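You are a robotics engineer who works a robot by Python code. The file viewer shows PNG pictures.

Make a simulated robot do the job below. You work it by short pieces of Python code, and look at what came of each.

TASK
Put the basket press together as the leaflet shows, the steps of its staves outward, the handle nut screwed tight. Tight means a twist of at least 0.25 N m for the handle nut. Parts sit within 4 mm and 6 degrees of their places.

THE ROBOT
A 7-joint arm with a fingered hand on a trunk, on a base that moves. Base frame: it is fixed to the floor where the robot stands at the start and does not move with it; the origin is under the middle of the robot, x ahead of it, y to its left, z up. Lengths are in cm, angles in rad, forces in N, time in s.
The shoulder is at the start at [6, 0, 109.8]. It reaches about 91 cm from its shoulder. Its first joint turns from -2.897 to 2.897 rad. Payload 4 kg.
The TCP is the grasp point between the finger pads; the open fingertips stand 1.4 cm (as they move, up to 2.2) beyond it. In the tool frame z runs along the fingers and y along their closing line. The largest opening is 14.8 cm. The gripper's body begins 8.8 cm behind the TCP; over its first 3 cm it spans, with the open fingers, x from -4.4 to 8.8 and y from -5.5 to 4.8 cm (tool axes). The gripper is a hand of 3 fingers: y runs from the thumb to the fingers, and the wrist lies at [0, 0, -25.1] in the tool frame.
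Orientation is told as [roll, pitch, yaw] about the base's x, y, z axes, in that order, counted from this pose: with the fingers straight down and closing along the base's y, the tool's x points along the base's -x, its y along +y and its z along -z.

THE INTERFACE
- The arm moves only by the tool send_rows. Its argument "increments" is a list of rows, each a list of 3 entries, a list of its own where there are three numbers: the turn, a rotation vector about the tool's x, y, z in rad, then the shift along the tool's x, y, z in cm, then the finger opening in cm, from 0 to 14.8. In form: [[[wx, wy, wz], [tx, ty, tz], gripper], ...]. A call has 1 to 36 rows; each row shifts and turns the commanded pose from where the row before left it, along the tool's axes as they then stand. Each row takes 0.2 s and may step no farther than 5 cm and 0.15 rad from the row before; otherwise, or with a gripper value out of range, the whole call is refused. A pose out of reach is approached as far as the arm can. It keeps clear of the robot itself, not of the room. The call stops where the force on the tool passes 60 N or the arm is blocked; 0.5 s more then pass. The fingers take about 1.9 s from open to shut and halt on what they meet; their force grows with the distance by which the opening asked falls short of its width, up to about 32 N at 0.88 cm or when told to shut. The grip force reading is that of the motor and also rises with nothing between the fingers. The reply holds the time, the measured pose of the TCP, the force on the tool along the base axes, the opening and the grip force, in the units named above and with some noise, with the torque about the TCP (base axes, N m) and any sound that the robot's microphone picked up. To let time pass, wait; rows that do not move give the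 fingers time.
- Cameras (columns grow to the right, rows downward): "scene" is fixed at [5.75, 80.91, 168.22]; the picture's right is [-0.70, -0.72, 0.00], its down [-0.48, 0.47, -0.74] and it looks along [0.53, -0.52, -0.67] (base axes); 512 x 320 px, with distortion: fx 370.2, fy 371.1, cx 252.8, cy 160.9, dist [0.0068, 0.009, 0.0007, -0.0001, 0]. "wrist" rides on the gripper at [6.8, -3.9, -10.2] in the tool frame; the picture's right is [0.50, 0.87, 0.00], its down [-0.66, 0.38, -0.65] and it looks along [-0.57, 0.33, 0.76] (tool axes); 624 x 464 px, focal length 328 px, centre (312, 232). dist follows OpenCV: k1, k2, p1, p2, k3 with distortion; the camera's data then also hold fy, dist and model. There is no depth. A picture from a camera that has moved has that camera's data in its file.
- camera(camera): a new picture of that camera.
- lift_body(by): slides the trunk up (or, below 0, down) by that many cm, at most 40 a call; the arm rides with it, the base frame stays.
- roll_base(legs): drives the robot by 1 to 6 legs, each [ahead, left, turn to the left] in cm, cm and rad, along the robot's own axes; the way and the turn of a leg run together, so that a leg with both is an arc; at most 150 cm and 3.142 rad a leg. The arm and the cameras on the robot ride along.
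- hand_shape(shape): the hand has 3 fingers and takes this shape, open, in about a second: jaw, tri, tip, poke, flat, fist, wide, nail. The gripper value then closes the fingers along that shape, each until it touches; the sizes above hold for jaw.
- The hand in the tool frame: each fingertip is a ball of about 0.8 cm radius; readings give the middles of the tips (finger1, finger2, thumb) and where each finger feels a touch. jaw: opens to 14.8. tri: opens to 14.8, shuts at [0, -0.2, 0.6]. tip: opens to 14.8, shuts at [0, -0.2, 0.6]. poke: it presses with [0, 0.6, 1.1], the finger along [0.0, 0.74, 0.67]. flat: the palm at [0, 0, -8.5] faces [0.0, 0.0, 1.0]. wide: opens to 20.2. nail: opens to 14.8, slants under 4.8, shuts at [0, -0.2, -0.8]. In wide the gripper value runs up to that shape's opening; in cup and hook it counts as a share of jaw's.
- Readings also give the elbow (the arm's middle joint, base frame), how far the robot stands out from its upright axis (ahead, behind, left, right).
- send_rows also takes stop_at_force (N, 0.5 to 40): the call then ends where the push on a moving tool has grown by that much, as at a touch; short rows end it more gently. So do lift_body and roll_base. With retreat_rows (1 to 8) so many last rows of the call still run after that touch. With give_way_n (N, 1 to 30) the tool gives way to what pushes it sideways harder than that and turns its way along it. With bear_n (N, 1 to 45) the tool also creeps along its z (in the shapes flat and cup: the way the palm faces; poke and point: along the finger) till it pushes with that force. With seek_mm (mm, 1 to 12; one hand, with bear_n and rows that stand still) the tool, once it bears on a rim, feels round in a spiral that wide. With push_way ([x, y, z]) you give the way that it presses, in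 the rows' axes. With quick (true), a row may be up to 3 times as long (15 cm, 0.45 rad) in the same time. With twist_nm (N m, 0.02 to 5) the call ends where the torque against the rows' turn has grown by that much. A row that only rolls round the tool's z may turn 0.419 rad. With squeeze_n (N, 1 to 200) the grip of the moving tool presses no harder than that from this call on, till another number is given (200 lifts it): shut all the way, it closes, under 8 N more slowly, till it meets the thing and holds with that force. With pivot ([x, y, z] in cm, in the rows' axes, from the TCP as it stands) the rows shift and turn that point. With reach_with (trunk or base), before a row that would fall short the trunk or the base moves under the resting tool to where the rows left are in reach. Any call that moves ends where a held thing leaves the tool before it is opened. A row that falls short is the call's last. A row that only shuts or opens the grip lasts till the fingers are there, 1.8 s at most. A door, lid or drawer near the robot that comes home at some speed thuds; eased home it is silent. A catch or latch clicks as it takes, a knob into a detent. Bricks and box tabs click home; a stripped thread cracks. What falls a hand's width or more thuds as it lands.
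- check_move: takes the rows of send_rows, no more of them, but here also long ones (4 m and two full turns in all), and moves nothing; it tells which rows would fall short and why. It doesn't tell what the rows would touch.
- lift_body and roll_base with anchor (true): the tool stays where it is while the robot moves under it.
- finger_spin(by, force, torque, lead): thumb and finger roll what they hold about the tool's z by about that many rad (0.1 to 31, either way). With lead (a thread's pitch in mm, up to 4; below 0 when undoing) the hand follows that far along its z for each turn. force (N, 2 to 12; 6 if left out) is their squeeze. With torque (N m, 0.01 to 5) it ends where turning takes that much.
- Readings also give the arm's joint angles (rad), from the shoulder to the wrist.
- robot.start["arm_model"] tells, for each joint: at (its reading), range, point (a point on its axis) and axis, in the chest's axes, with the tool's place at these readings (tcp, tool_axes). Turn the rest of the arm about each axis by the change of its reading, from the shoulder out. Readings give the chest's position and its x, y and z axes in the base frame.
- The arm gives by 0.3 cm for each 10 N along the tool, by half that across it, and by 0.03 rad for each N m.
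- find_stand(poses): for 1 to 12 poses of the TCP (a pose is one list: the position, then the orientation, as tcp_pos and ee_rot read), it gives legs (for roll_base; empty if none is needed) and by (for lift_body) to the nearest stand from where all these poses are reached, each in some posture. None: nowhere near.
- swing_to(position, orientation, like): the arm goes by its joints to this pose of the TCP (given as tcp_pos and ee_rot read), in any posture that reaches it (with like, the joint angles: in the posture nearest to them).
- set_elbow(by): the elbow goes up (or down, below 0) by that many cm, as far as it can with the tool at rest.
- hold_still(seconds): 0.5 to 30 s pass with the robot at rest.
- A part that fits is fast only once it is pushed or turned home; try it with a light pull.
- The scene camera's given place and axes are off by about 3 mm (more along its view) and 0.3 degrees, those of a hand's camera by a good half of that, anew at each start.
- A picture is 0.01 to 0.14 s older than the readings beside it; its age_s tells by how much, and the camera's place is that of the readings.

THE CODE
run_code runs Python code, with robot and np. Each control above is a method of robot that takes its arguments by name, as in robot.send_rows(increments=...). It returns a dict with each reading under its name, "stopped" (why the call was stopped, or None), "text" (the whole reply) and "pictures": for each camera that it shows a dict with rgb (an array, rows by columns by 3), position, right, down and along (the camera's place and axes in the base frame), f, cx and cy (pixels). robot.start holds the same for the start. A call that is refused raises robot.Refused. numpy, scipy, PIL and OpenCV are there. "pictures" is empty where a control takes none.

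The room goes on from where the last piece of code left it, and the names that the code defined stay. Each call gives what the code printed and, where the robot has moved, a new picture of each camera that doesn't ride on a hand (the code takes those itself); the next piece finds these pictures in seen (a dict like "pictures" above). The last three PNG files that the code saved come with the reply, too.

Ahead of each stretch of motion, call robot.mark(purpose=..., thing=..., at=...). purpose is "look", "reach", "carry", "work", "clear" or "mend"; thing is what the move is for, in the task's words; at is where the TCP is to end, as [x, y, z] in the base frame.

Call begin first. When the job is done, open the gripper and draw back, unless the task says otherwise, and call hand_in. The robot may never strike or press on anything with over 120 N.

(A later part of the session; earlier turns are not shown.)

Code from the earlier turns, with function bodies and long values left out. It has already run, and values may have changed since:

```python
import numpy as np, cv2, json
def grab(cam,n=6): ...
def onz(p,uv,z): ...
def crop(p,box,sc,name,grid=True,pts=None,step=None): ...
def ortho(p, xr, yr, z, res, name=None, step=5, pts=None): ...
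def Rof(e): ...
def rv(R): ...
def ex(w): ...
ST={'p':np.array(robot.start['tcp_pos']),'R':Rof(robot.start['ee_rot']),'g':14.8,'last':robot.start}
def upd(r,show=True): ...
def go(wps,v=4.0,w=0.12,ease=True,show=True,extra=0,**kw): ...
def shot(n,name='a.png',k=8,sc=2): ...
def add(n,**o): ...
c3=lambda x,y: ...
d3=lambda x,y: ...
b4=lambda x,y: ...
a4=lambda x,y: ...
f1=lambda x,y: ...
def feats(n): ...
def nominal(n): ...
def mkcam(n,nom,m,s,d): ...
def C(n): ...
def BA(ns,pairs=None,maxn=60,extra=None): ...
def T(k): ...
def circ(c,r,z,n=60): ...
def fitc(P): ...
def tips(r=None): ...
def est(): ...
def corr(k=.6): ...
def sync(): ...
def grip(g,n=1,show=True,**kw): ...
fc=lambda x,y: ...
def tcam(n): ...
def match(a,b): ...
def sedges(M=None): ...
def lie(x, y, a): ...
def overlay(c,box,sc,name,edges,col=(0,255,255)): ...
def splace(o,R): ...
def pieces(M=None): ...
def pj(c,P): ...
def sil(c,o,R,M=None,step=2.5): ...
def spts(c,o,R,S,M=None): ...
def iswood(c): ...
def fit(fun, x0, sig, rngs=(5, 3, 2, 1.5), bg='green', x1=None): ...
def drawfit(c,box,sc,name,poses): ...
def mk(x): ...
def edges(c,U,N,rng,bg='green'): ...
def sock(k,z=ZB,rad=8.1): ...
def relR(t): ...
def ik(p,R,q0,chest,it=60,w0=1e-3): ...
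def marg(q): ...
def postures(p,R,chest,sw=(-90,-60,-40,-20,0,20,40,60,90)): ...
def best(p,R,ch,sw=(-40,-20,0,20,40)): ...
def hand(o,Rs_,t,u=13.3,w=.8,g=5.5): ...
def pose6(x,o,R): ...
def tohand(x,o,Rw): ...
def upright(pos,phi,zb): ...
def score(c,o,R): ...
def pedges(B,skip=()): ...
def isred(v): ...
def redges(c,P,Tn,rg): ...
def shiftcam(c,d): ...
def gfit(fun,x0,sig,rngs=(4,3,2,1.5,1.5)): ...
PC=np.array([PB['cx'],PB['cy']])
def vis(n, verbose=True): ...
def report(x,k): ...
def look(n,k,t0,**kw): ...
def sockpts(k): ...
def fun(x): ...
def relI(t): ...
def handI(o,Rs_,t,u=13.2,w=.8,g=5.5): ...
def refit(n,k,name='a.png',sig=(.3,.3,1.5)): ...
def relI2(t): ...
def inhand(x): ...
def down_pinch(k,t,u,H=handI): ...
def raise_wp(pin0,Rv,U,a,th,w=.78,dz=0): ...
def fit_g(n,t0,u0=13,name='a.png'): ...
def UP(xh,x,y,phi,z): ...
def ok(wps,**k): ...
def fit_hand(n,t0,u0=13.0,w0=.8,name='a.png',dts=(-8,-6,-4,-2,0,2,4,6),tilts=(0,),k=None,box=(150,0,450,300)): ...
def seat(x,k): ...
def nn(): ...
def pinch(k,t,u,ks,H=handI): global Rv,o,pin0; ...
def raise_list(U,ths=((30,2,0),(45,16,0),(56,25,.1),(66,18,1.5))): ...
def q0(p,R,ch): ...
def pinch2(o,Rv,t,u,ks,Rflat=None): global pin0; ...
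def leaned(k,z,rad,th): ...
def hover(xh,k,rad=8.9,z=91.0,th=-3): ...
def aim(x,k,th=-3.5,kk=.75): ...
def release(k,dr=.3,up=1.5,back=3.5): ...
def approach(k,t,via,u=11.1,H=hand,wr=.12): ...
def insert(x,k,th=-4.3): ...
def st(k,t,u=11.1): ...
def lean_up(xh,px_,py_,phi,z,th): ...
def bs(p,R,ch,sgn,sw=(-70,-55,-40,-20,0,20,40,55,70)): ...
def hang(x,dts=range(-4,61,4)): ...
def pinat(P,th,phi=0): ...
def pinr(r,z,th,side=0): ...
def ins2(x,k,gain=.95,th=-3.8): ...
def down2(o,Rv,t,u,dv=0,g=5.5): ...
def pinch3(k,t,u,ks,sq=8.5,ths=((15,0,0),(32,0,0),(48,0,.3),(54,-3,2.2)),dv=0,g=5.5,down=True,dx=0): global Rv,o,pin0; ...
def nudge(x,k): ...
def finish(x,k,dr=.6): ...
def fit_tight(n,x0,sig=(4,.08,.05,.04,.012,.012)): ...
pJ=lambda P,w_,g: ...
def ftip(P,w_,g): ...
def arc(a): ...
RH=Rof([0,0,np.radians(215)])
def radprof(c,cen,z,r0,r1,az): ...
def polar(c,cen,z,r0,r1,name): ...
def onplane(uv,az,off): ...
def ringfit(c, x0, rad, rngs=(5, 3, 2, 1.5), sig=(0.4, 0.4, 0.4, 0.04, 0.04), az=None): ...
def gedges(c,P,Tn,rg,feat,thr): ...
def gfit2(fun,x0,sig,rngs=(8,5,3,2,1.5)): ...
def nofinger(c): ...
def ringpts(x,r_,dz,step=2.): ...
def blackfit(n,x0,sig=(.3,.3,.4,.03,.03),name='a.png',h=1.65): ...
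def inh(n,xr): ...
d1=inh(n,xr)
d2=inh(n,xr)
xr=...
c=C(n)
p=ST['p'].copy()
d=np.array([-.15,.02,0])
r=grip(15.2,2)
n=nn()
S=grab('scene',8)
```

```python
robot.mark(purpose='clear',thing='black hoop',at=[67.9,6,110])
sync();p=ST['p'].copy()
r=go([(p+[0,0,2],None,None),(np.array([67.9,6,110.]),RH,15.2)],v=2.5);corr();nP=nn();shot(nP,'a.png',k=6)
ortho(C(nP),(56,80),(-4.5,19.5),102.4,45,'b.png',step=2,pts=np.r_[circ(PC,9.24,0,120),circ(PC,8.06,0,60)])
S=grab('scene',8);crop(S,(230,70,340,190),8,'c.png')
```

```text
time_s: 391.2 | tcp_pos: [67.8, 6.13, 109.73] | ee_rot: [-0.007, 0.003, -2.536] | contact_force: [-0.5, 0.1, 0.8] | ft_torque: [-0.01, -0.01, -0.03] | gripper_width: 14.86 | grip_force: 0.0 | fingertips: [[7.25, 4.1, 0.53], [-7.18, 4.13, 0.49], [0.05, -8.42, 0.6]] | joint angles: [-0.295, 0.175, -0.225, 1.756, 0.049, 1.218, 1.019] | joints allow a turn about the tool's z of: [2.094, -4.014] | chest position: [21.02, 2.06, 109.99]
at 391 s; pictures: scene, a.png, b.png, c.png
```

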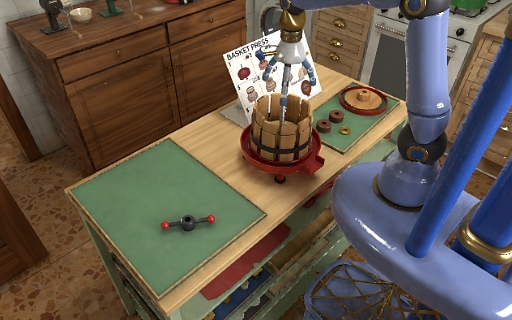

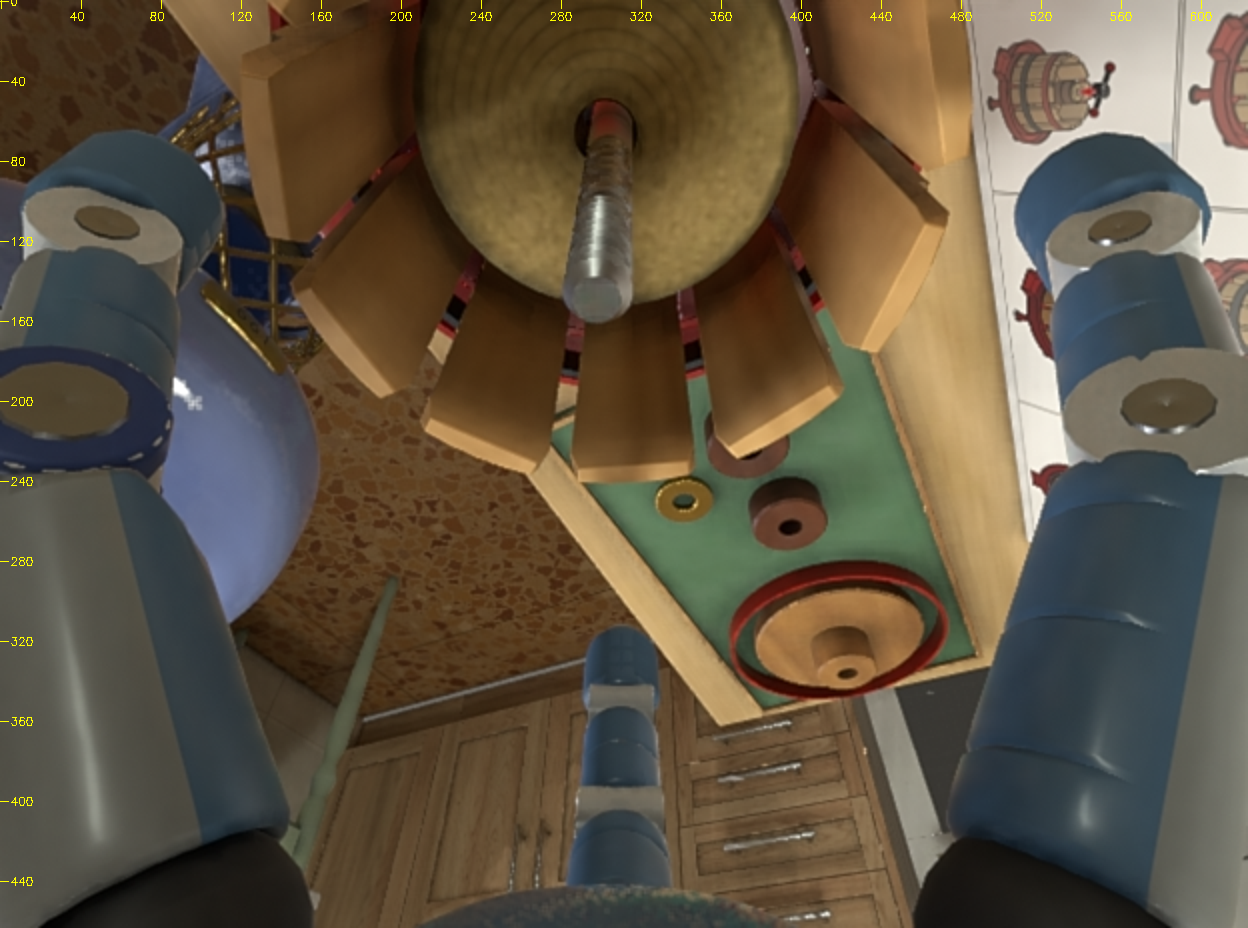

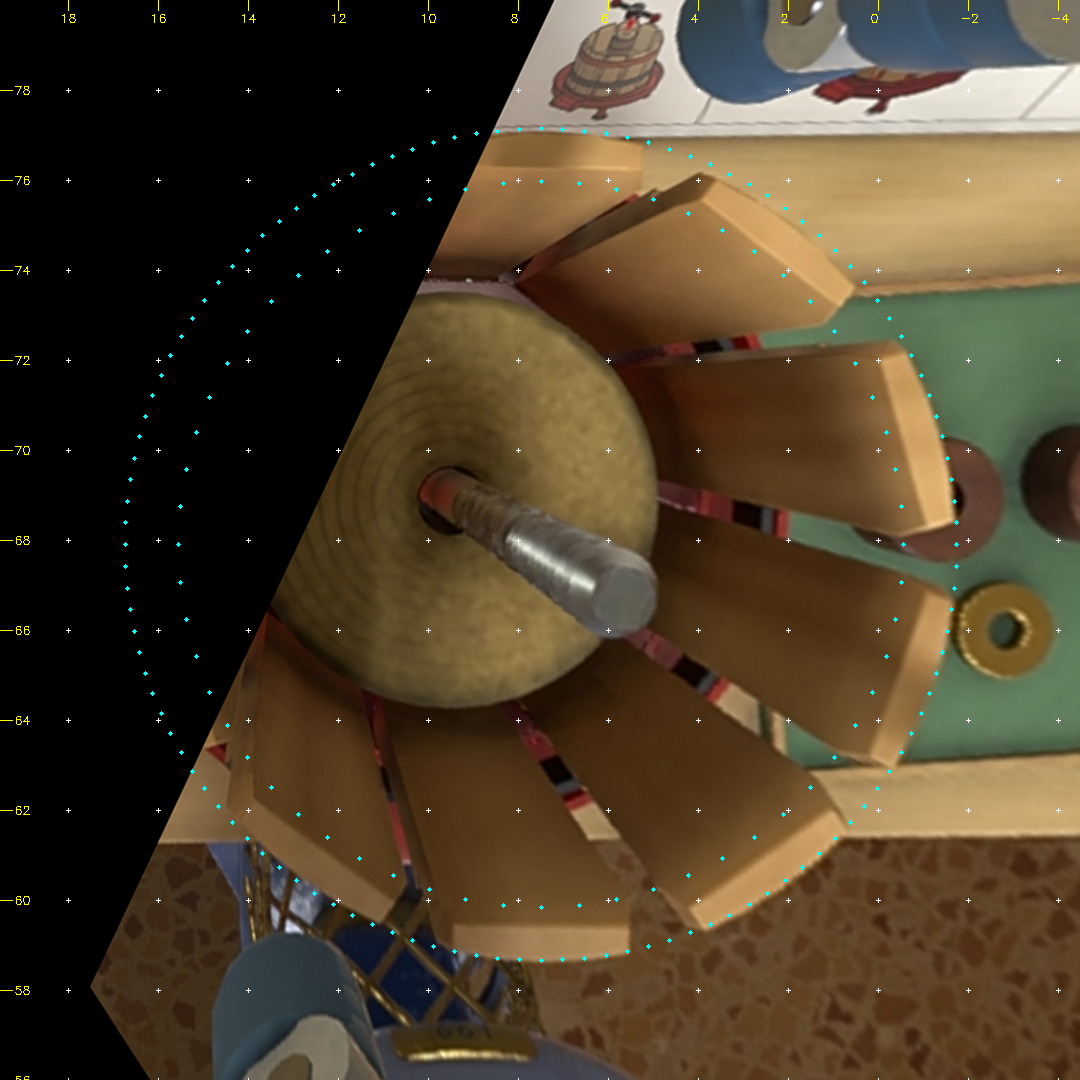

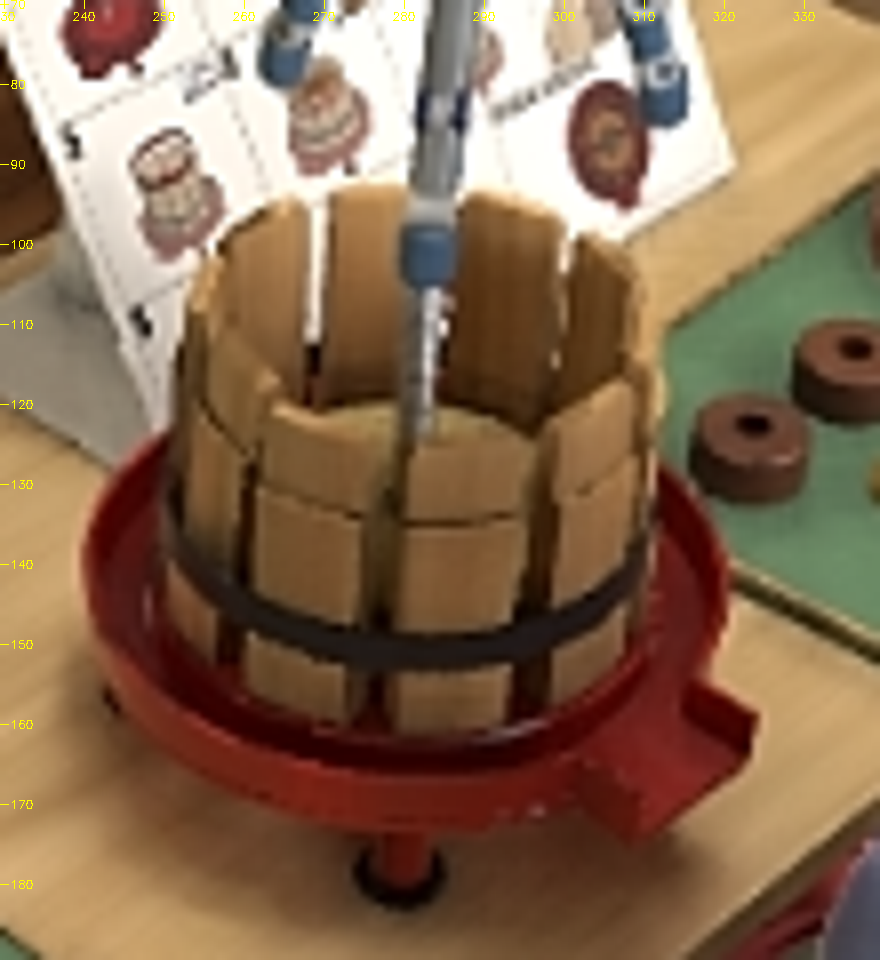

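```python
robot.mark(purpose='reach',thing='red hoop',at=[66.7,-41.7,84.3])
w=[(np.array([67.6,-12,110.]),RH,None),(np.array([67,-32,103.]),RH,None),(np.array([66.8,-40,96.]),RH,14.8)]
if ok(w):
    go(w);corr();nR=nn();shot(nR,'a.png',k=8);HR=np.array([66.7,-41.7]);polar(C(nR),HR,84.6,6.6,10.4,'b.png');ortho(C(nR),(55,79),(-54,-30),84.1,45,'c.png',step=2)
```

```text
time_s: 394.5 | tcp_pos: [66.87, -40.17, 95.77] | ee_rot: [-0.006, -0.007, -2.525] | contact_force: [0.1, -0.2, 0.9] | ft_torque: [0.05, -0.04, -0.02] | gripper_width: 14.83 | grip_force: 0.1 | fingertips: [[7.1, 4.09, 0.55], [-7.09, 4.09, 0.56], [-0.02, -8.3, 0.63]] | joint angles: [0.602, 0.841, -0.384, 1.171, 0.302, 1.189, -0.028] | joints allow a turn about the tool's z of: [3.316, -3.491] | chest position: [21.02, 2.04, 109.99]
at 394 s; pictures: scene, a.png, b.png, c.png
```

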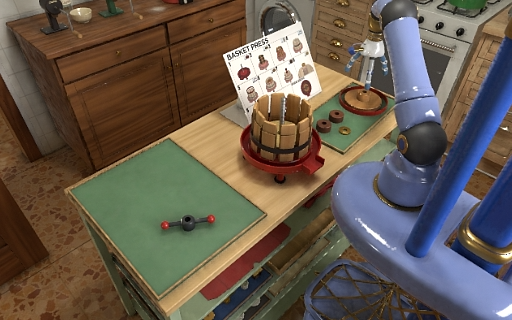

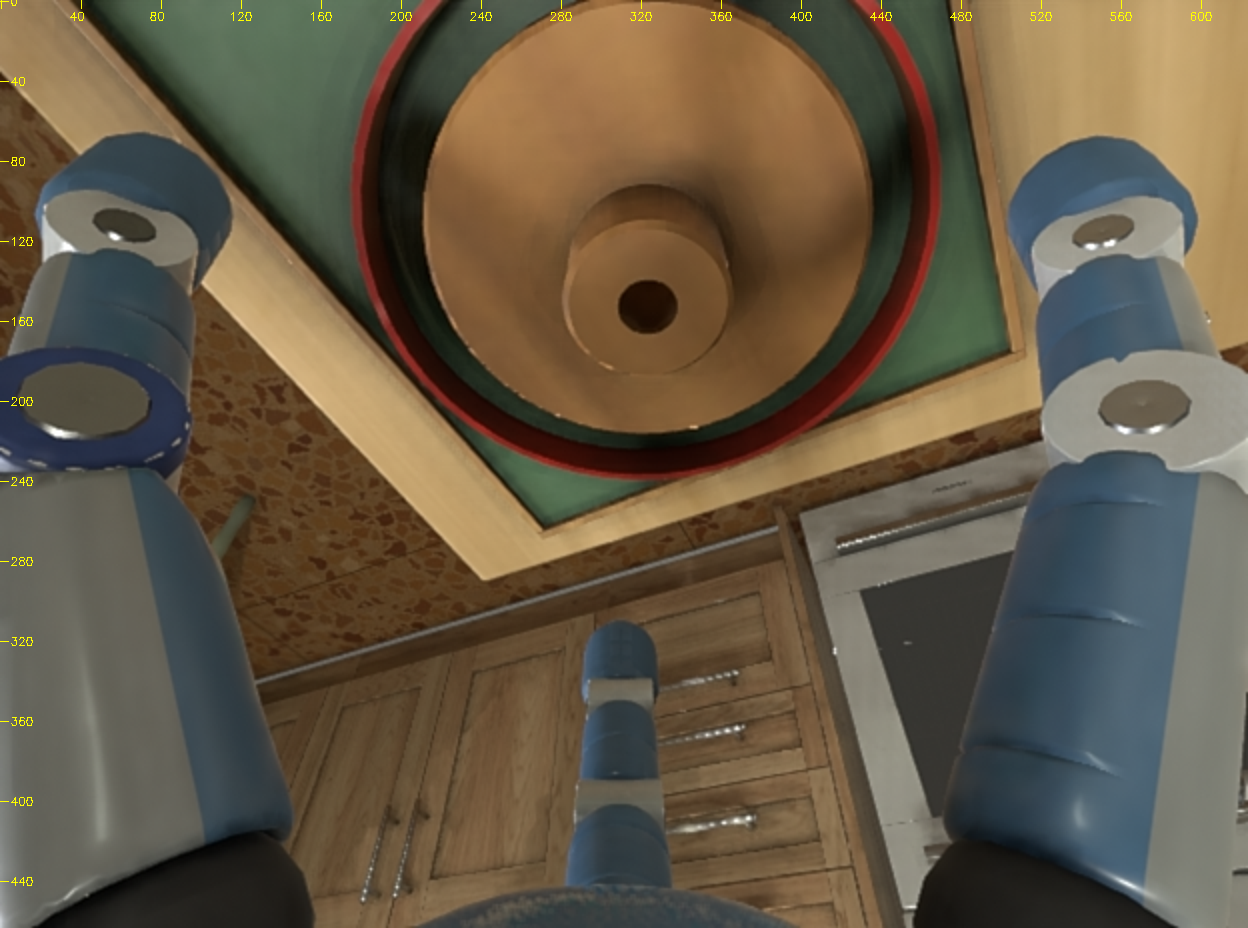

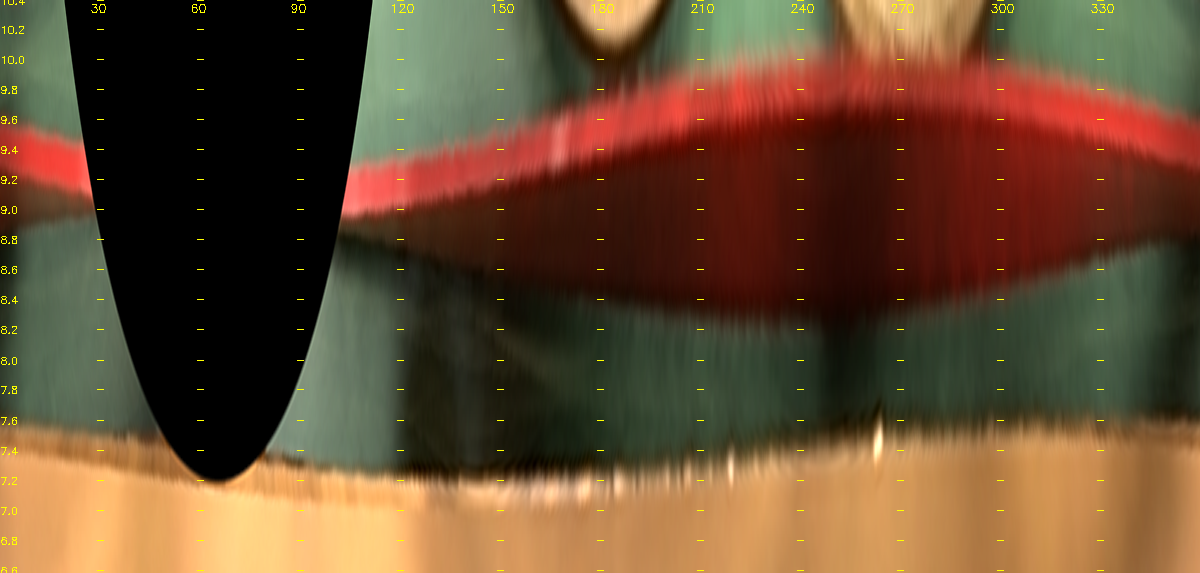

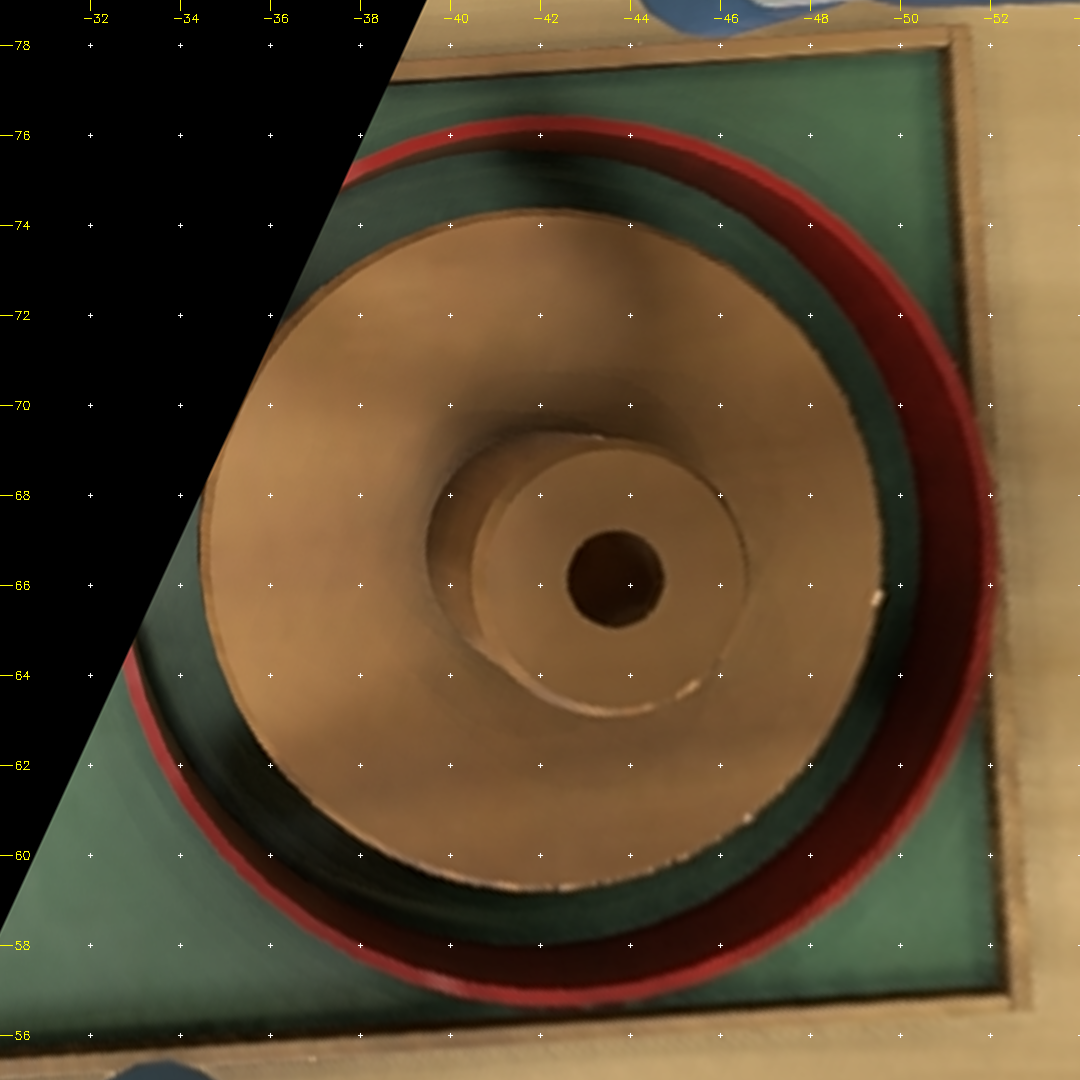

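```python
def redfit(n,x0,sig=(.3,.3,.4,.03,.03),name='a.png',h=1.68,ri=9.34,rngs=(8,5,3,2,1.5)):
    c=C(n);im=c['rgb'].astype(float);F=(im[...,0]-im[...,1])/(im[...,0]+im[...,1]+15);L=np.log(im[...,0]+10);m=nofinger(c);F[m]=np.nan;L[m]=np.nan
    f=lambda x:[(c,*ringpts(x,ri,-h),F,.12),(c,*ringpts(x,ri,0),L,.2),(c,*ringpts(x,ri+.32,0),F,-.15)]
    x,sd,k,m=gfit2(f,x0,sig,rngs);print(x.round(3),sd.round(3),k,round(m,2))
    if name: crop(c,(0,0,624,464),2,name,step=40,pts=np.concatenate([pj(c,ringpts(x,r_,dz,4)[0]) for r_,dz in ((ri,-h),(ri,0),(ri+.32,0))]))
    return x
xr=redfit(nR,[66.66,-42.08,84.6,0,0],name=None)
RH2=Rof([0,0,np.radians(200)])
go([(np.array([66.76,-41.99,87.4]),RH2,15.3)],v=3,extra=1);corr();n=nn();shot(n,None,k=6)
xr=redfit(n,xr,sig=(.3,.3,.2,.01,.01));polar(C(n),xr[:2],84.3,6.6,10.4,'b.png');print(tips(),np.linalg.norm(np.array(ST['last']['fingertips'])[:,:2],axis=1))
```

```text
[ 66.65  -42.102  84.569   0.002   0.   ] [0.022 0.027 0.029 0.006 0.005] [139, 143, 139] 0.14
time_s: 395.8 | tcp_pos: [66.74, -41.85, 87.35] | ee_rot: [-0.001, -0.003, -2.793] | contact_force: [-1.0, -0.5, -0.6] | ft_torque: [-0.04, -0.02, 0.0] | gripper_width: 14.9 | grip_force: 0.0 | fingertips: [[7.21, 4.22, 0.56], [-7.22, 4.15, 0.49], [0.03, -8.37, 0.54]] | joint angles: [0.625, 1.0, -0.401, 1.157, 0.384, 1.056, 0.176] | joints allow a turn about the tool's z of: [3.142, -3.84] | chest position: [21.01, 2.04, 109.99]
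[ 66.654 -41.911  84.601   0.003   0.001] [0.025 0.029 0.017 0.004 0.004] [112, 115, 88] 0.2
[[ 74.96 -43.35  86.76]
 [ 61.37 -48.22  86.88]
 [ 63.91 -33.97  86.82]] [8.35419057 8.32771878 8.37005376]
at 396 s; pictures: scene, a.png, b.png
```

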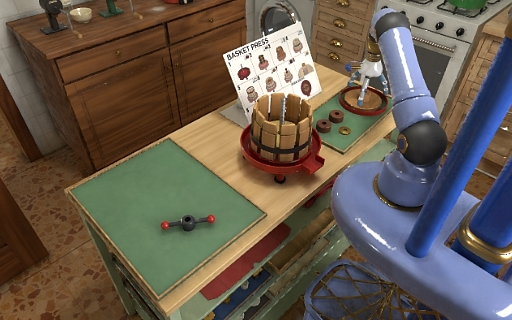

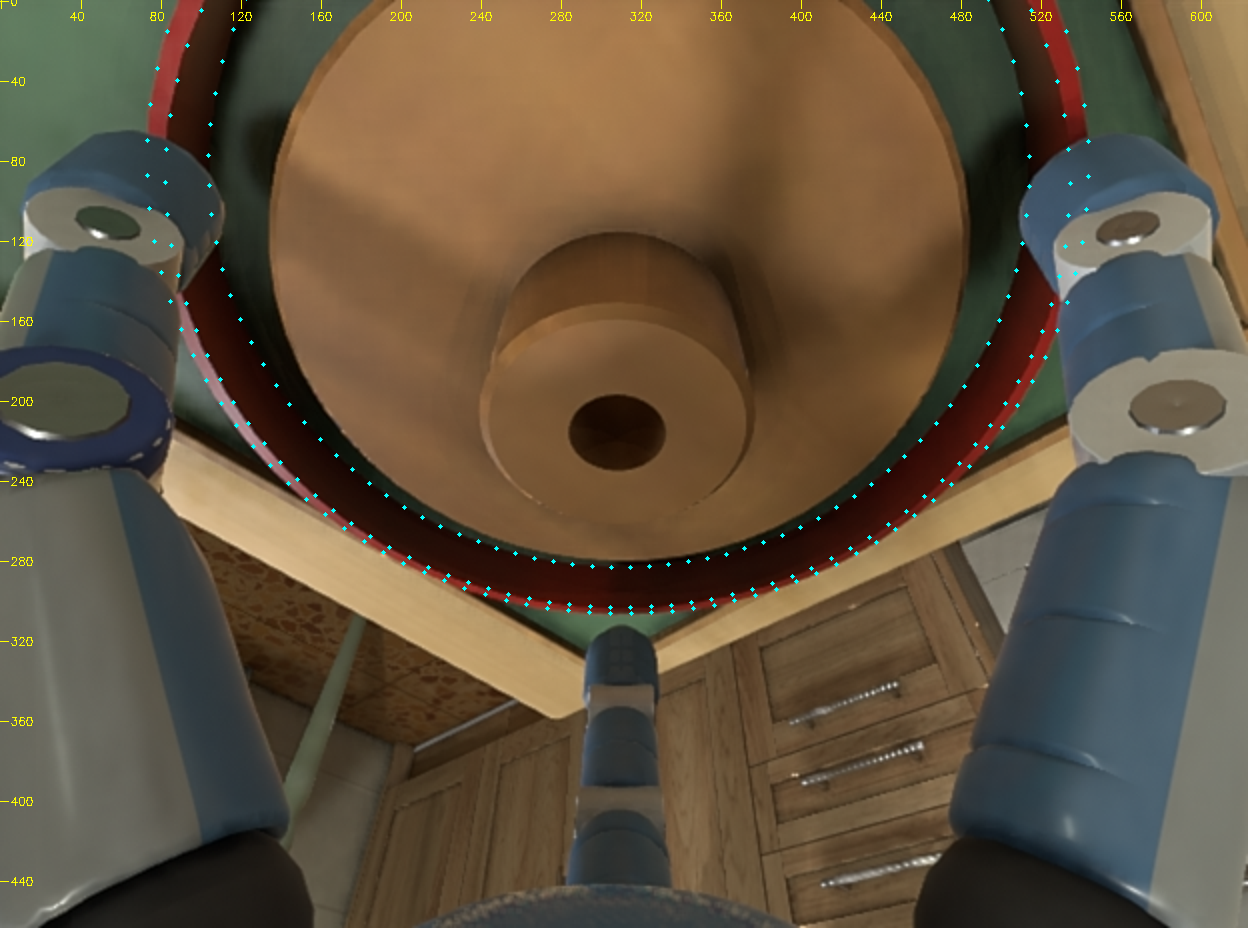

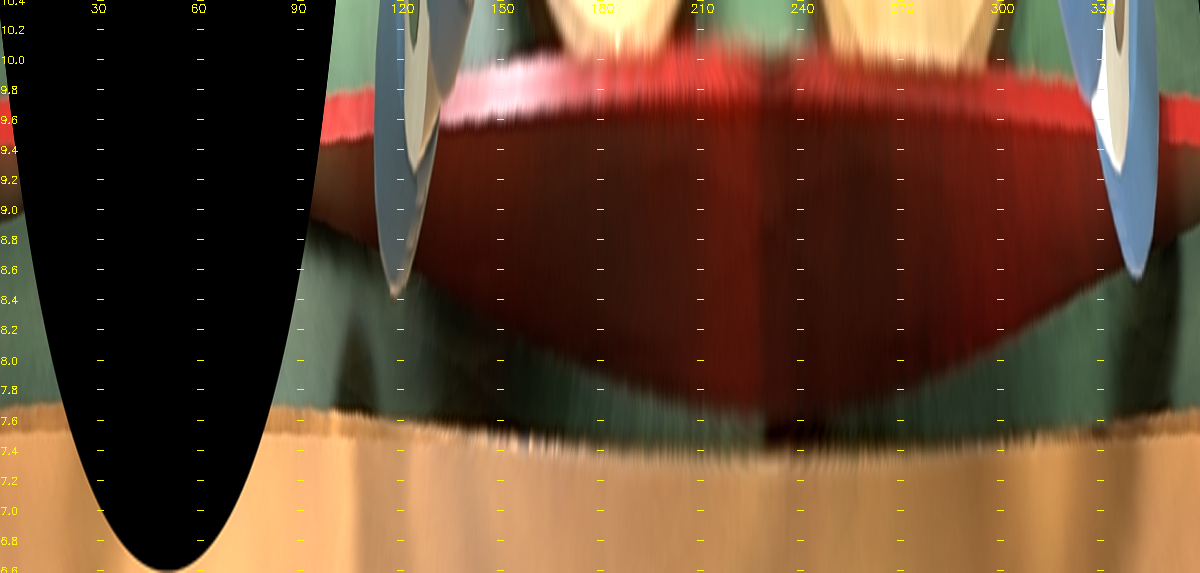

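```python
p=ST['p'].copy();pe=est()[0];tg=p+[0,0,84.45-pe[2]]
go([(tg+[0,0,1.3],None,None)],v=1.6,ease=False,show=False)
r=go([(tg,None,None)],v=.45,stop_at_force=4,ease=False);print(tips())
if tips()[:,2].max()<84.3:
    r=grip(16.7,4);print(tips())
    robot.mark(purpose='carry',thing='red hoop',at=[PC[0],PC[1],103.6])
    r=go([(ST['p']+[0,0,1.0],None,None),(ST['p']+[0,0,5.5],None,None)],v=1.1,extra=2);n=nn();shot(n,None,k=4);p,R=nominal(n)
    xr=redfit(n,np.r_[p+[-.05,0,.1],0,0]);print(inh(n,xr).round(2))
    for t_ in tips(): print('tip below top',((t_-xr[:3])@ex([xr[3],xr[4],0])).round(2))
```

```text
time_s: 397.6 | tcp_pos: [66.79, -42.02, 84.57] | ee_rot: [0.001, -0.001, -2.791] | contact_force: [-0.4, 0.9, -0.1] | ft_torque: [0.0, 0.02, 0.0] | gripper_width: 14.91 | grip_force: 0.0 | fingertips: [[7.21, 4.22, 0.56], [-7.22, 4.15, 0.49], [0.03, -8.37, 0.54]] | joint angles: [0.63, 1.045, -0.387, 1.159, 0.394, 1.005, 0.169] | joints allow a turn about the tool's z of: [3.142, -3.84] | chest position: [21.02, 2.03, 109.99]
[[ 75.01 -43.51  84.01]
 [ 61.43 -48.4   84.09]
 [ 63.94 -34.15  84.02]]
time_s: 399.7 | tcp_pos: [66.77, -41.98, 84.57] | ee_rot: [-0.002, -0.001, -2.791] | contact_force: [0.5, 1.0, -0.1] | mean force: [0.04, 0.17, -0.56] | ft_torque: [0.15, 0.06, 0.01] | gripper_width: 16.28 | grip_force: 0.0 | fingertips: [[7.46, 4.51, 0.32], [-7.56, 4.36, 0.27], [-0.04, -8.65, 0.21]] | touch: [[8.3, 4.51, 0.11], [-8.17, 4.72, 0.19], [0.51, -9.37, 0.11]] | joint angles: [0.632, 1.047, -0.387, 1.157, 0.394, 1.009, 0.169] | joints allow a turn about the tool's z of: [3.142, -3.84] | chest position: [21.02, 2.03, 109.99]
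[[ 75.32 -43.65  84.23]
 [ 61.17 -48.67  84.3 ]
 [ 63.76 -33.87  84.38]]
time_s: 401.8 | tcp_pos: [66.93, -41.84, 89.9] | ee_rot: [0.001, -0.001, -2.791] | contact_force: [-0.2, 0.4, -1.5] | mean force: [-0.04, 0.28, -1.69] | ft_torque: [0.02, 0.05, -0.02] | gripper_width: 15.38 | grip_force: 0.1 | fingertips: [[7.67, 4.54, 0.37], [-7.58, 4.43, 0.48], [-0.01, -8.23, 0.3]] | touch: [[8.7, 4.44, 0.73], [-8.39, 4.45, 0.91], [0.45, -8.94, 0.21]] | joint angles: [0.621, 0.963, -0.407, 1.141, 0.368, 1.105, 0.187] | joints allow a turn about the tool's z of: [3.142, -3.665] | chest position: [21.02, 2.03, 109.99]
[ 66.665 -42.278  89.782  -0.039  -0.032] [0.041 0.033 0.027 0.005 0.005] [100, 72, 46] 0.26
[-0.25 -0.4  -0.12]
tip below top [ 9.01 -1.18 -0.58]
tip below top [-5.35 -6.31 -0.43]
tip below top [-2.57  8.17  0.21]
at 402 s; pictures: scene, a.png
```

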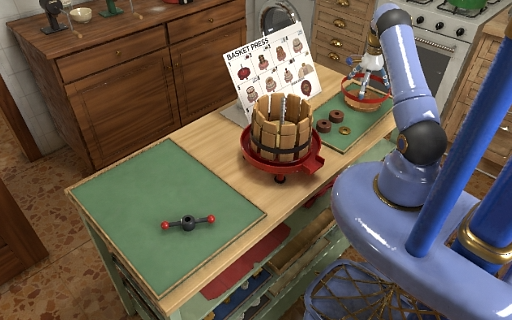

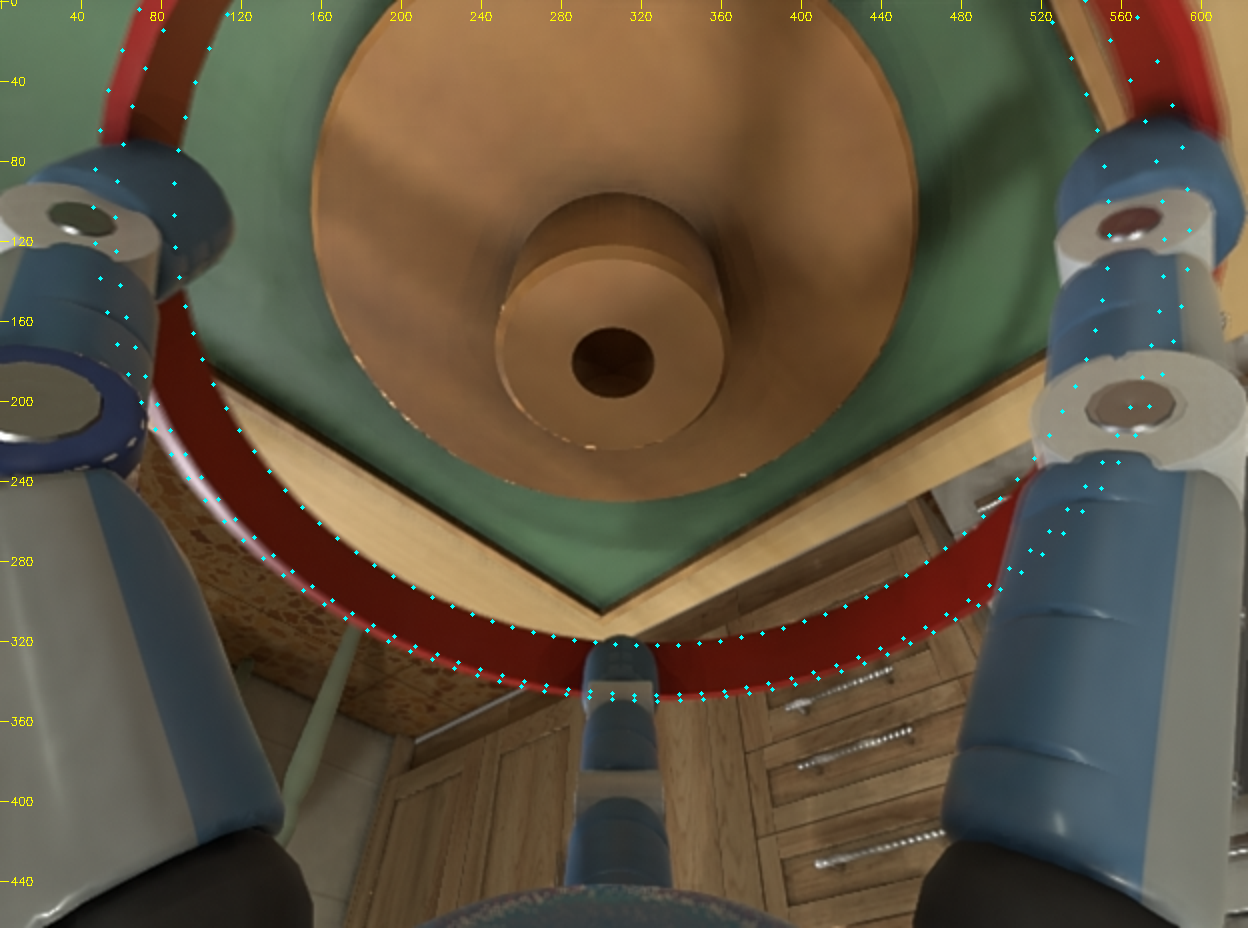

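```python
n=nn();shot(n,None,k=2);p,R=nominal(n)
xr=redfit(n,np.r_[p+[.2,-.4,.0],0,0],rngs=(14,10,6,4,2,1.5));print(inh(n,xr).round(2))
for t_ in tips(): print('tip below top',((t_-xr[:3])@ex([xr[3],xr[4],0])).round(2))
```

```text
[ 66.779 -42.334  90.326  -0.034  -0.003] [0.128 0.163 0.065 0.019 0.016] [2, 19, 0] 0.91
[-0.14 -0.46  0.39]
tip below top [ 8.91 -1.11 -0.86]
tip below top [-5.45 -6.23 -1.09]
tip below top [-2.69  8.24 -0.45]
at 404 s; pictures: a.png
```

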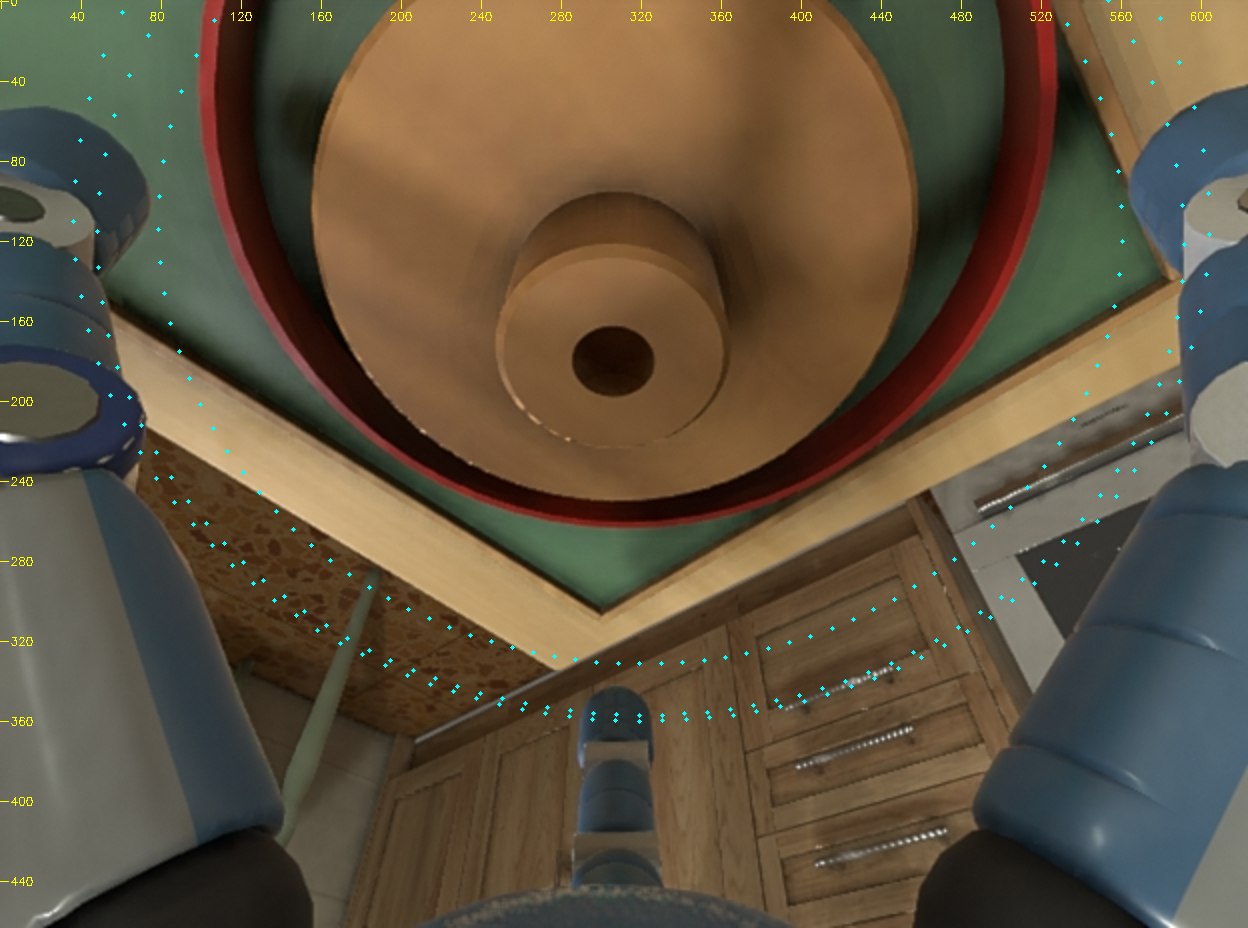

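```python
n=nn();shot(n,None,k=6)
best_=None
for d in ((.6,.9),(1,1),(.5,.5),(.9,.5),(.3,1)):
    xr=redfit(n,np.r_[66.65+d[0],-41.9+d[1],84.6,0,0],rngs=(10,6,4,2,1.5),sig=(.5,.5,.2,.02,.02))
polar(C(n),(66.8,-41.82),84.3,6.6,11.4,'b.png');ortho(C(n),(55,79),(-54,-30),84.6,45,'c.png',step=2)
r=upd(robot.camera(camera='scene'),False) if False else robot.camera(camera='scene');print(r['text'][:600])
```

```text
[ 67.771 -41.049  84.496   0.003  -0.   ] [0.046 0.052 0.017 0.008 0.007] [79, 118, 121] 0.2
[ 67.778 -41.044  84.495   0.002   0.001] [0.047 0.052 0.017 0.008 0.007] [78, 119, 121] 0.2
[ 67.767 -41.056  84.497   0.004  -0.001] [0.046 0.052 0.017 0.007 0.007] [79, 118, 121] 0.2
[ 67.772 -41.053  84.497   0.003   0.   ] [0.046 0.052 0.017 0.008 0.007] [79, 118, 121] 0.2
[ 67.746 -40.978  84.554   0.001  -0.005] [0.05  0.116 0.03  0.012 0.008] [58, 100, 94] 0.2
taken
at 404 s; pictures: a.png, b.png, c.png
```

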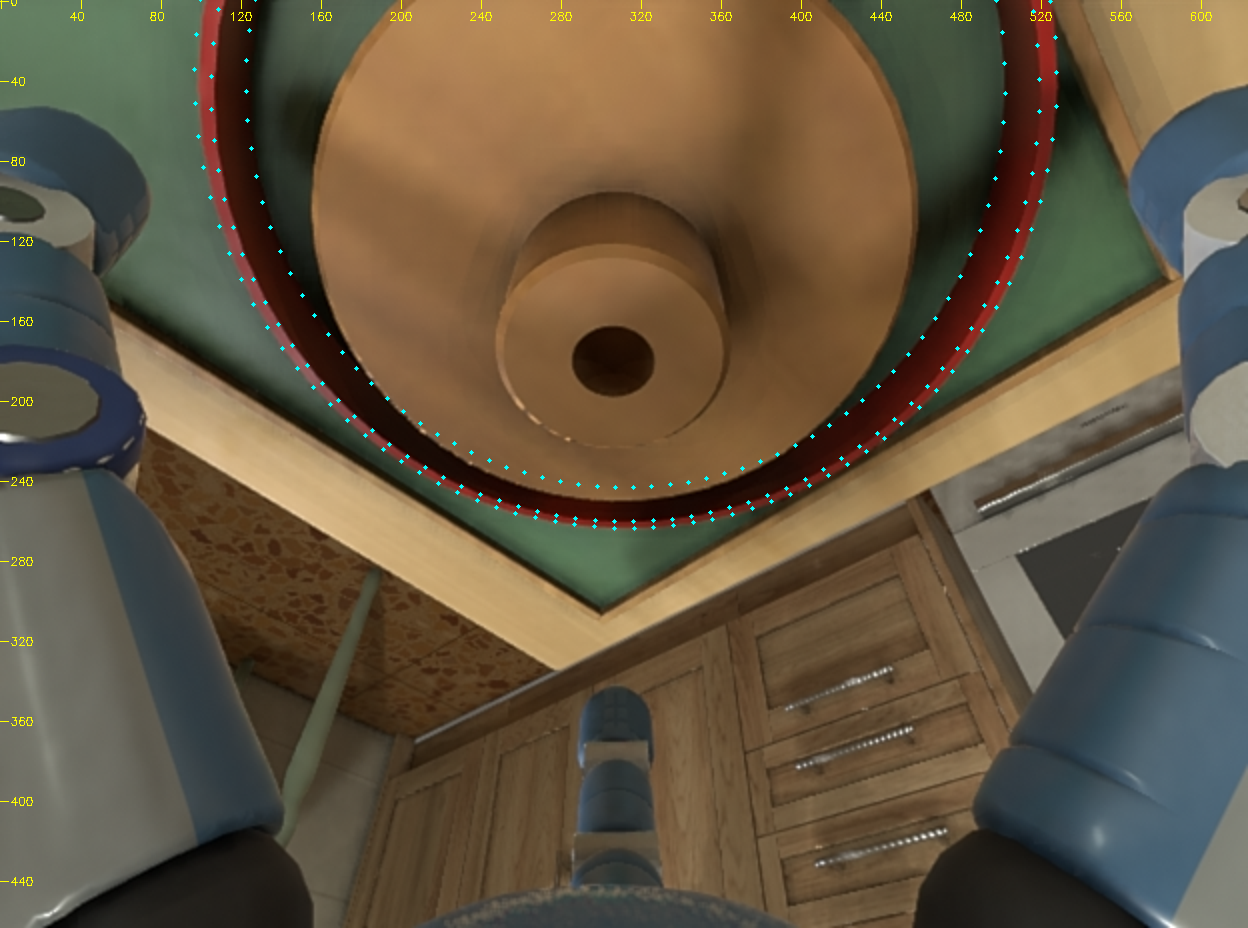

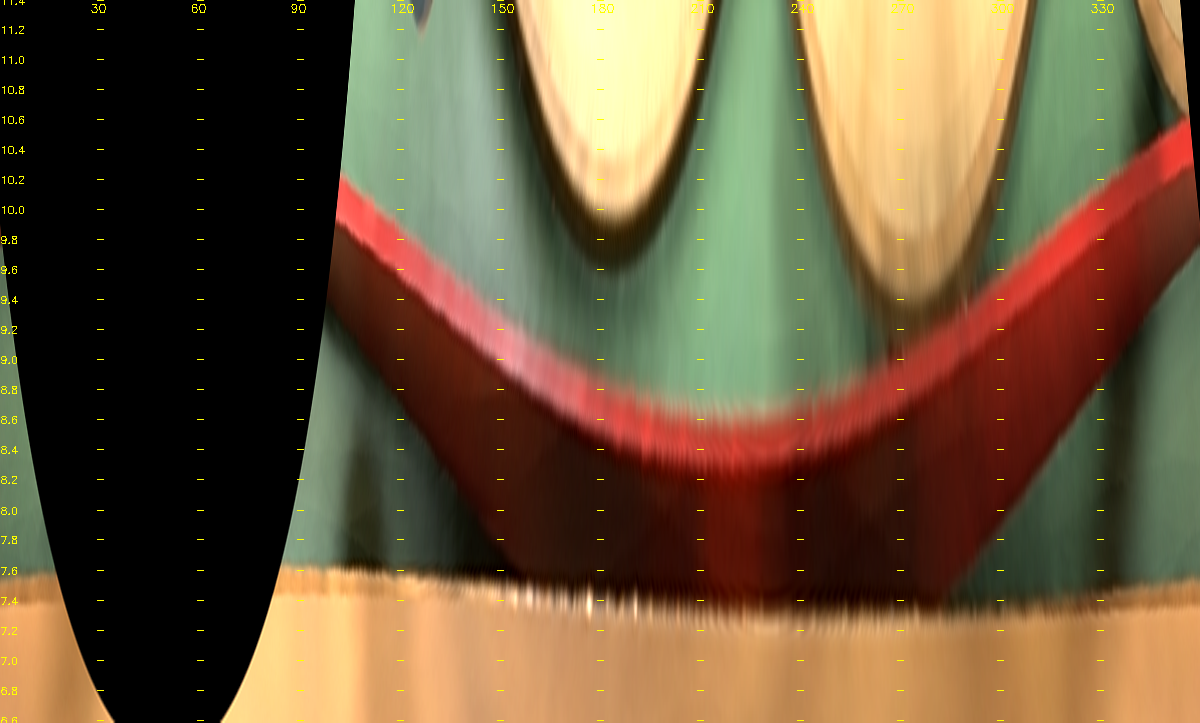

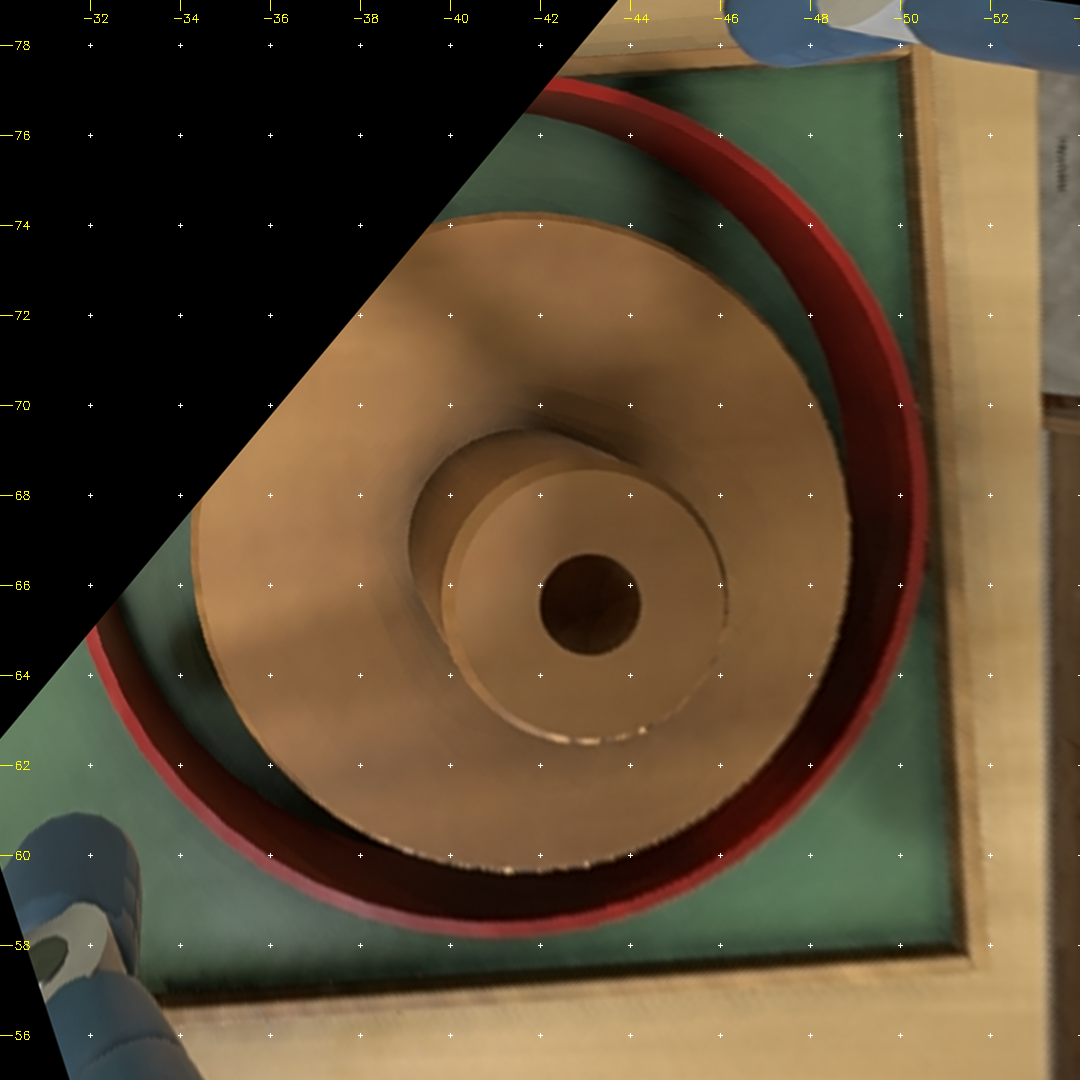

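```python
xr=np.array([67.772,-41.05,84.52,0,0]);be=np.radians(70);nb=np.array([np.cos(be),np.sin(be),0])
RA=Rof([0,0,np.radians(160)]);P0=np.r_[xr[:2],0]+nb*(9.5-.4)
robot.mark(purpose='mend',thing='red hoop',at=list((P0+[0,0,84.4]).round(1)))
w=[(np.r_[(ST['p'][:2]+P0[:2])/2,92.],ST['R']@ex(rv(ST['R'].T@RA)/2),8),(P0+[0,0,89.5],RA,3.2),(P0+[0,0,87.3],RA,3.2)]
if ok(w,v=1.8,w=.08):
    go(w,v=1.8,w=.08,extra=2);corr();n=nn();shot(n,None,k=5);xr=redfit(n,xr,sig=(.3,.3,.2,.01,.01))
    print(tips(),np.linalg.norm(tips()[:,:2]-xr[:2],axis=1).round(2))
```

```text
time_s: 406.6 | tcp_pos: [70.8, -32.42, 87.33] | ee_rot: [0.003, 0.005, 2.793] | contact_force: [-0.6, -0.8, -0.3] | mean force: [0.01, 0.39, 0.06] | ft_torque: [-0.02, 0.0, -0.05] | gripper_width: 3.23 | grip_force: 0.1 | fingertips: [[1.66, 1.03, 0.38], [-1.67, 1.04, 0.38], [-0.01, -2.36, 0.55]] | joint angles: [0.332, 0.929, -0.553, 1.377, 0.529, 0.979, 0.92] | joints allow a turn about the tool's z of: [2.269, -4.712] | chest position: [21.02, 2.04, 109.98]
[ 67.691 -41.049  84.49    0.001  -0.001] [0.013 0.027 0.032 0.003 0.003] [27, 89, 48] 0.2
[[ 72.01 -33.96  86.96]
 [ 68.88 -32.83  86.94]
 [ 71.6  -30.2   86.77]] [ 8.3   8.3  11.53]
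at 407 s; pictures: scene, a.png
```

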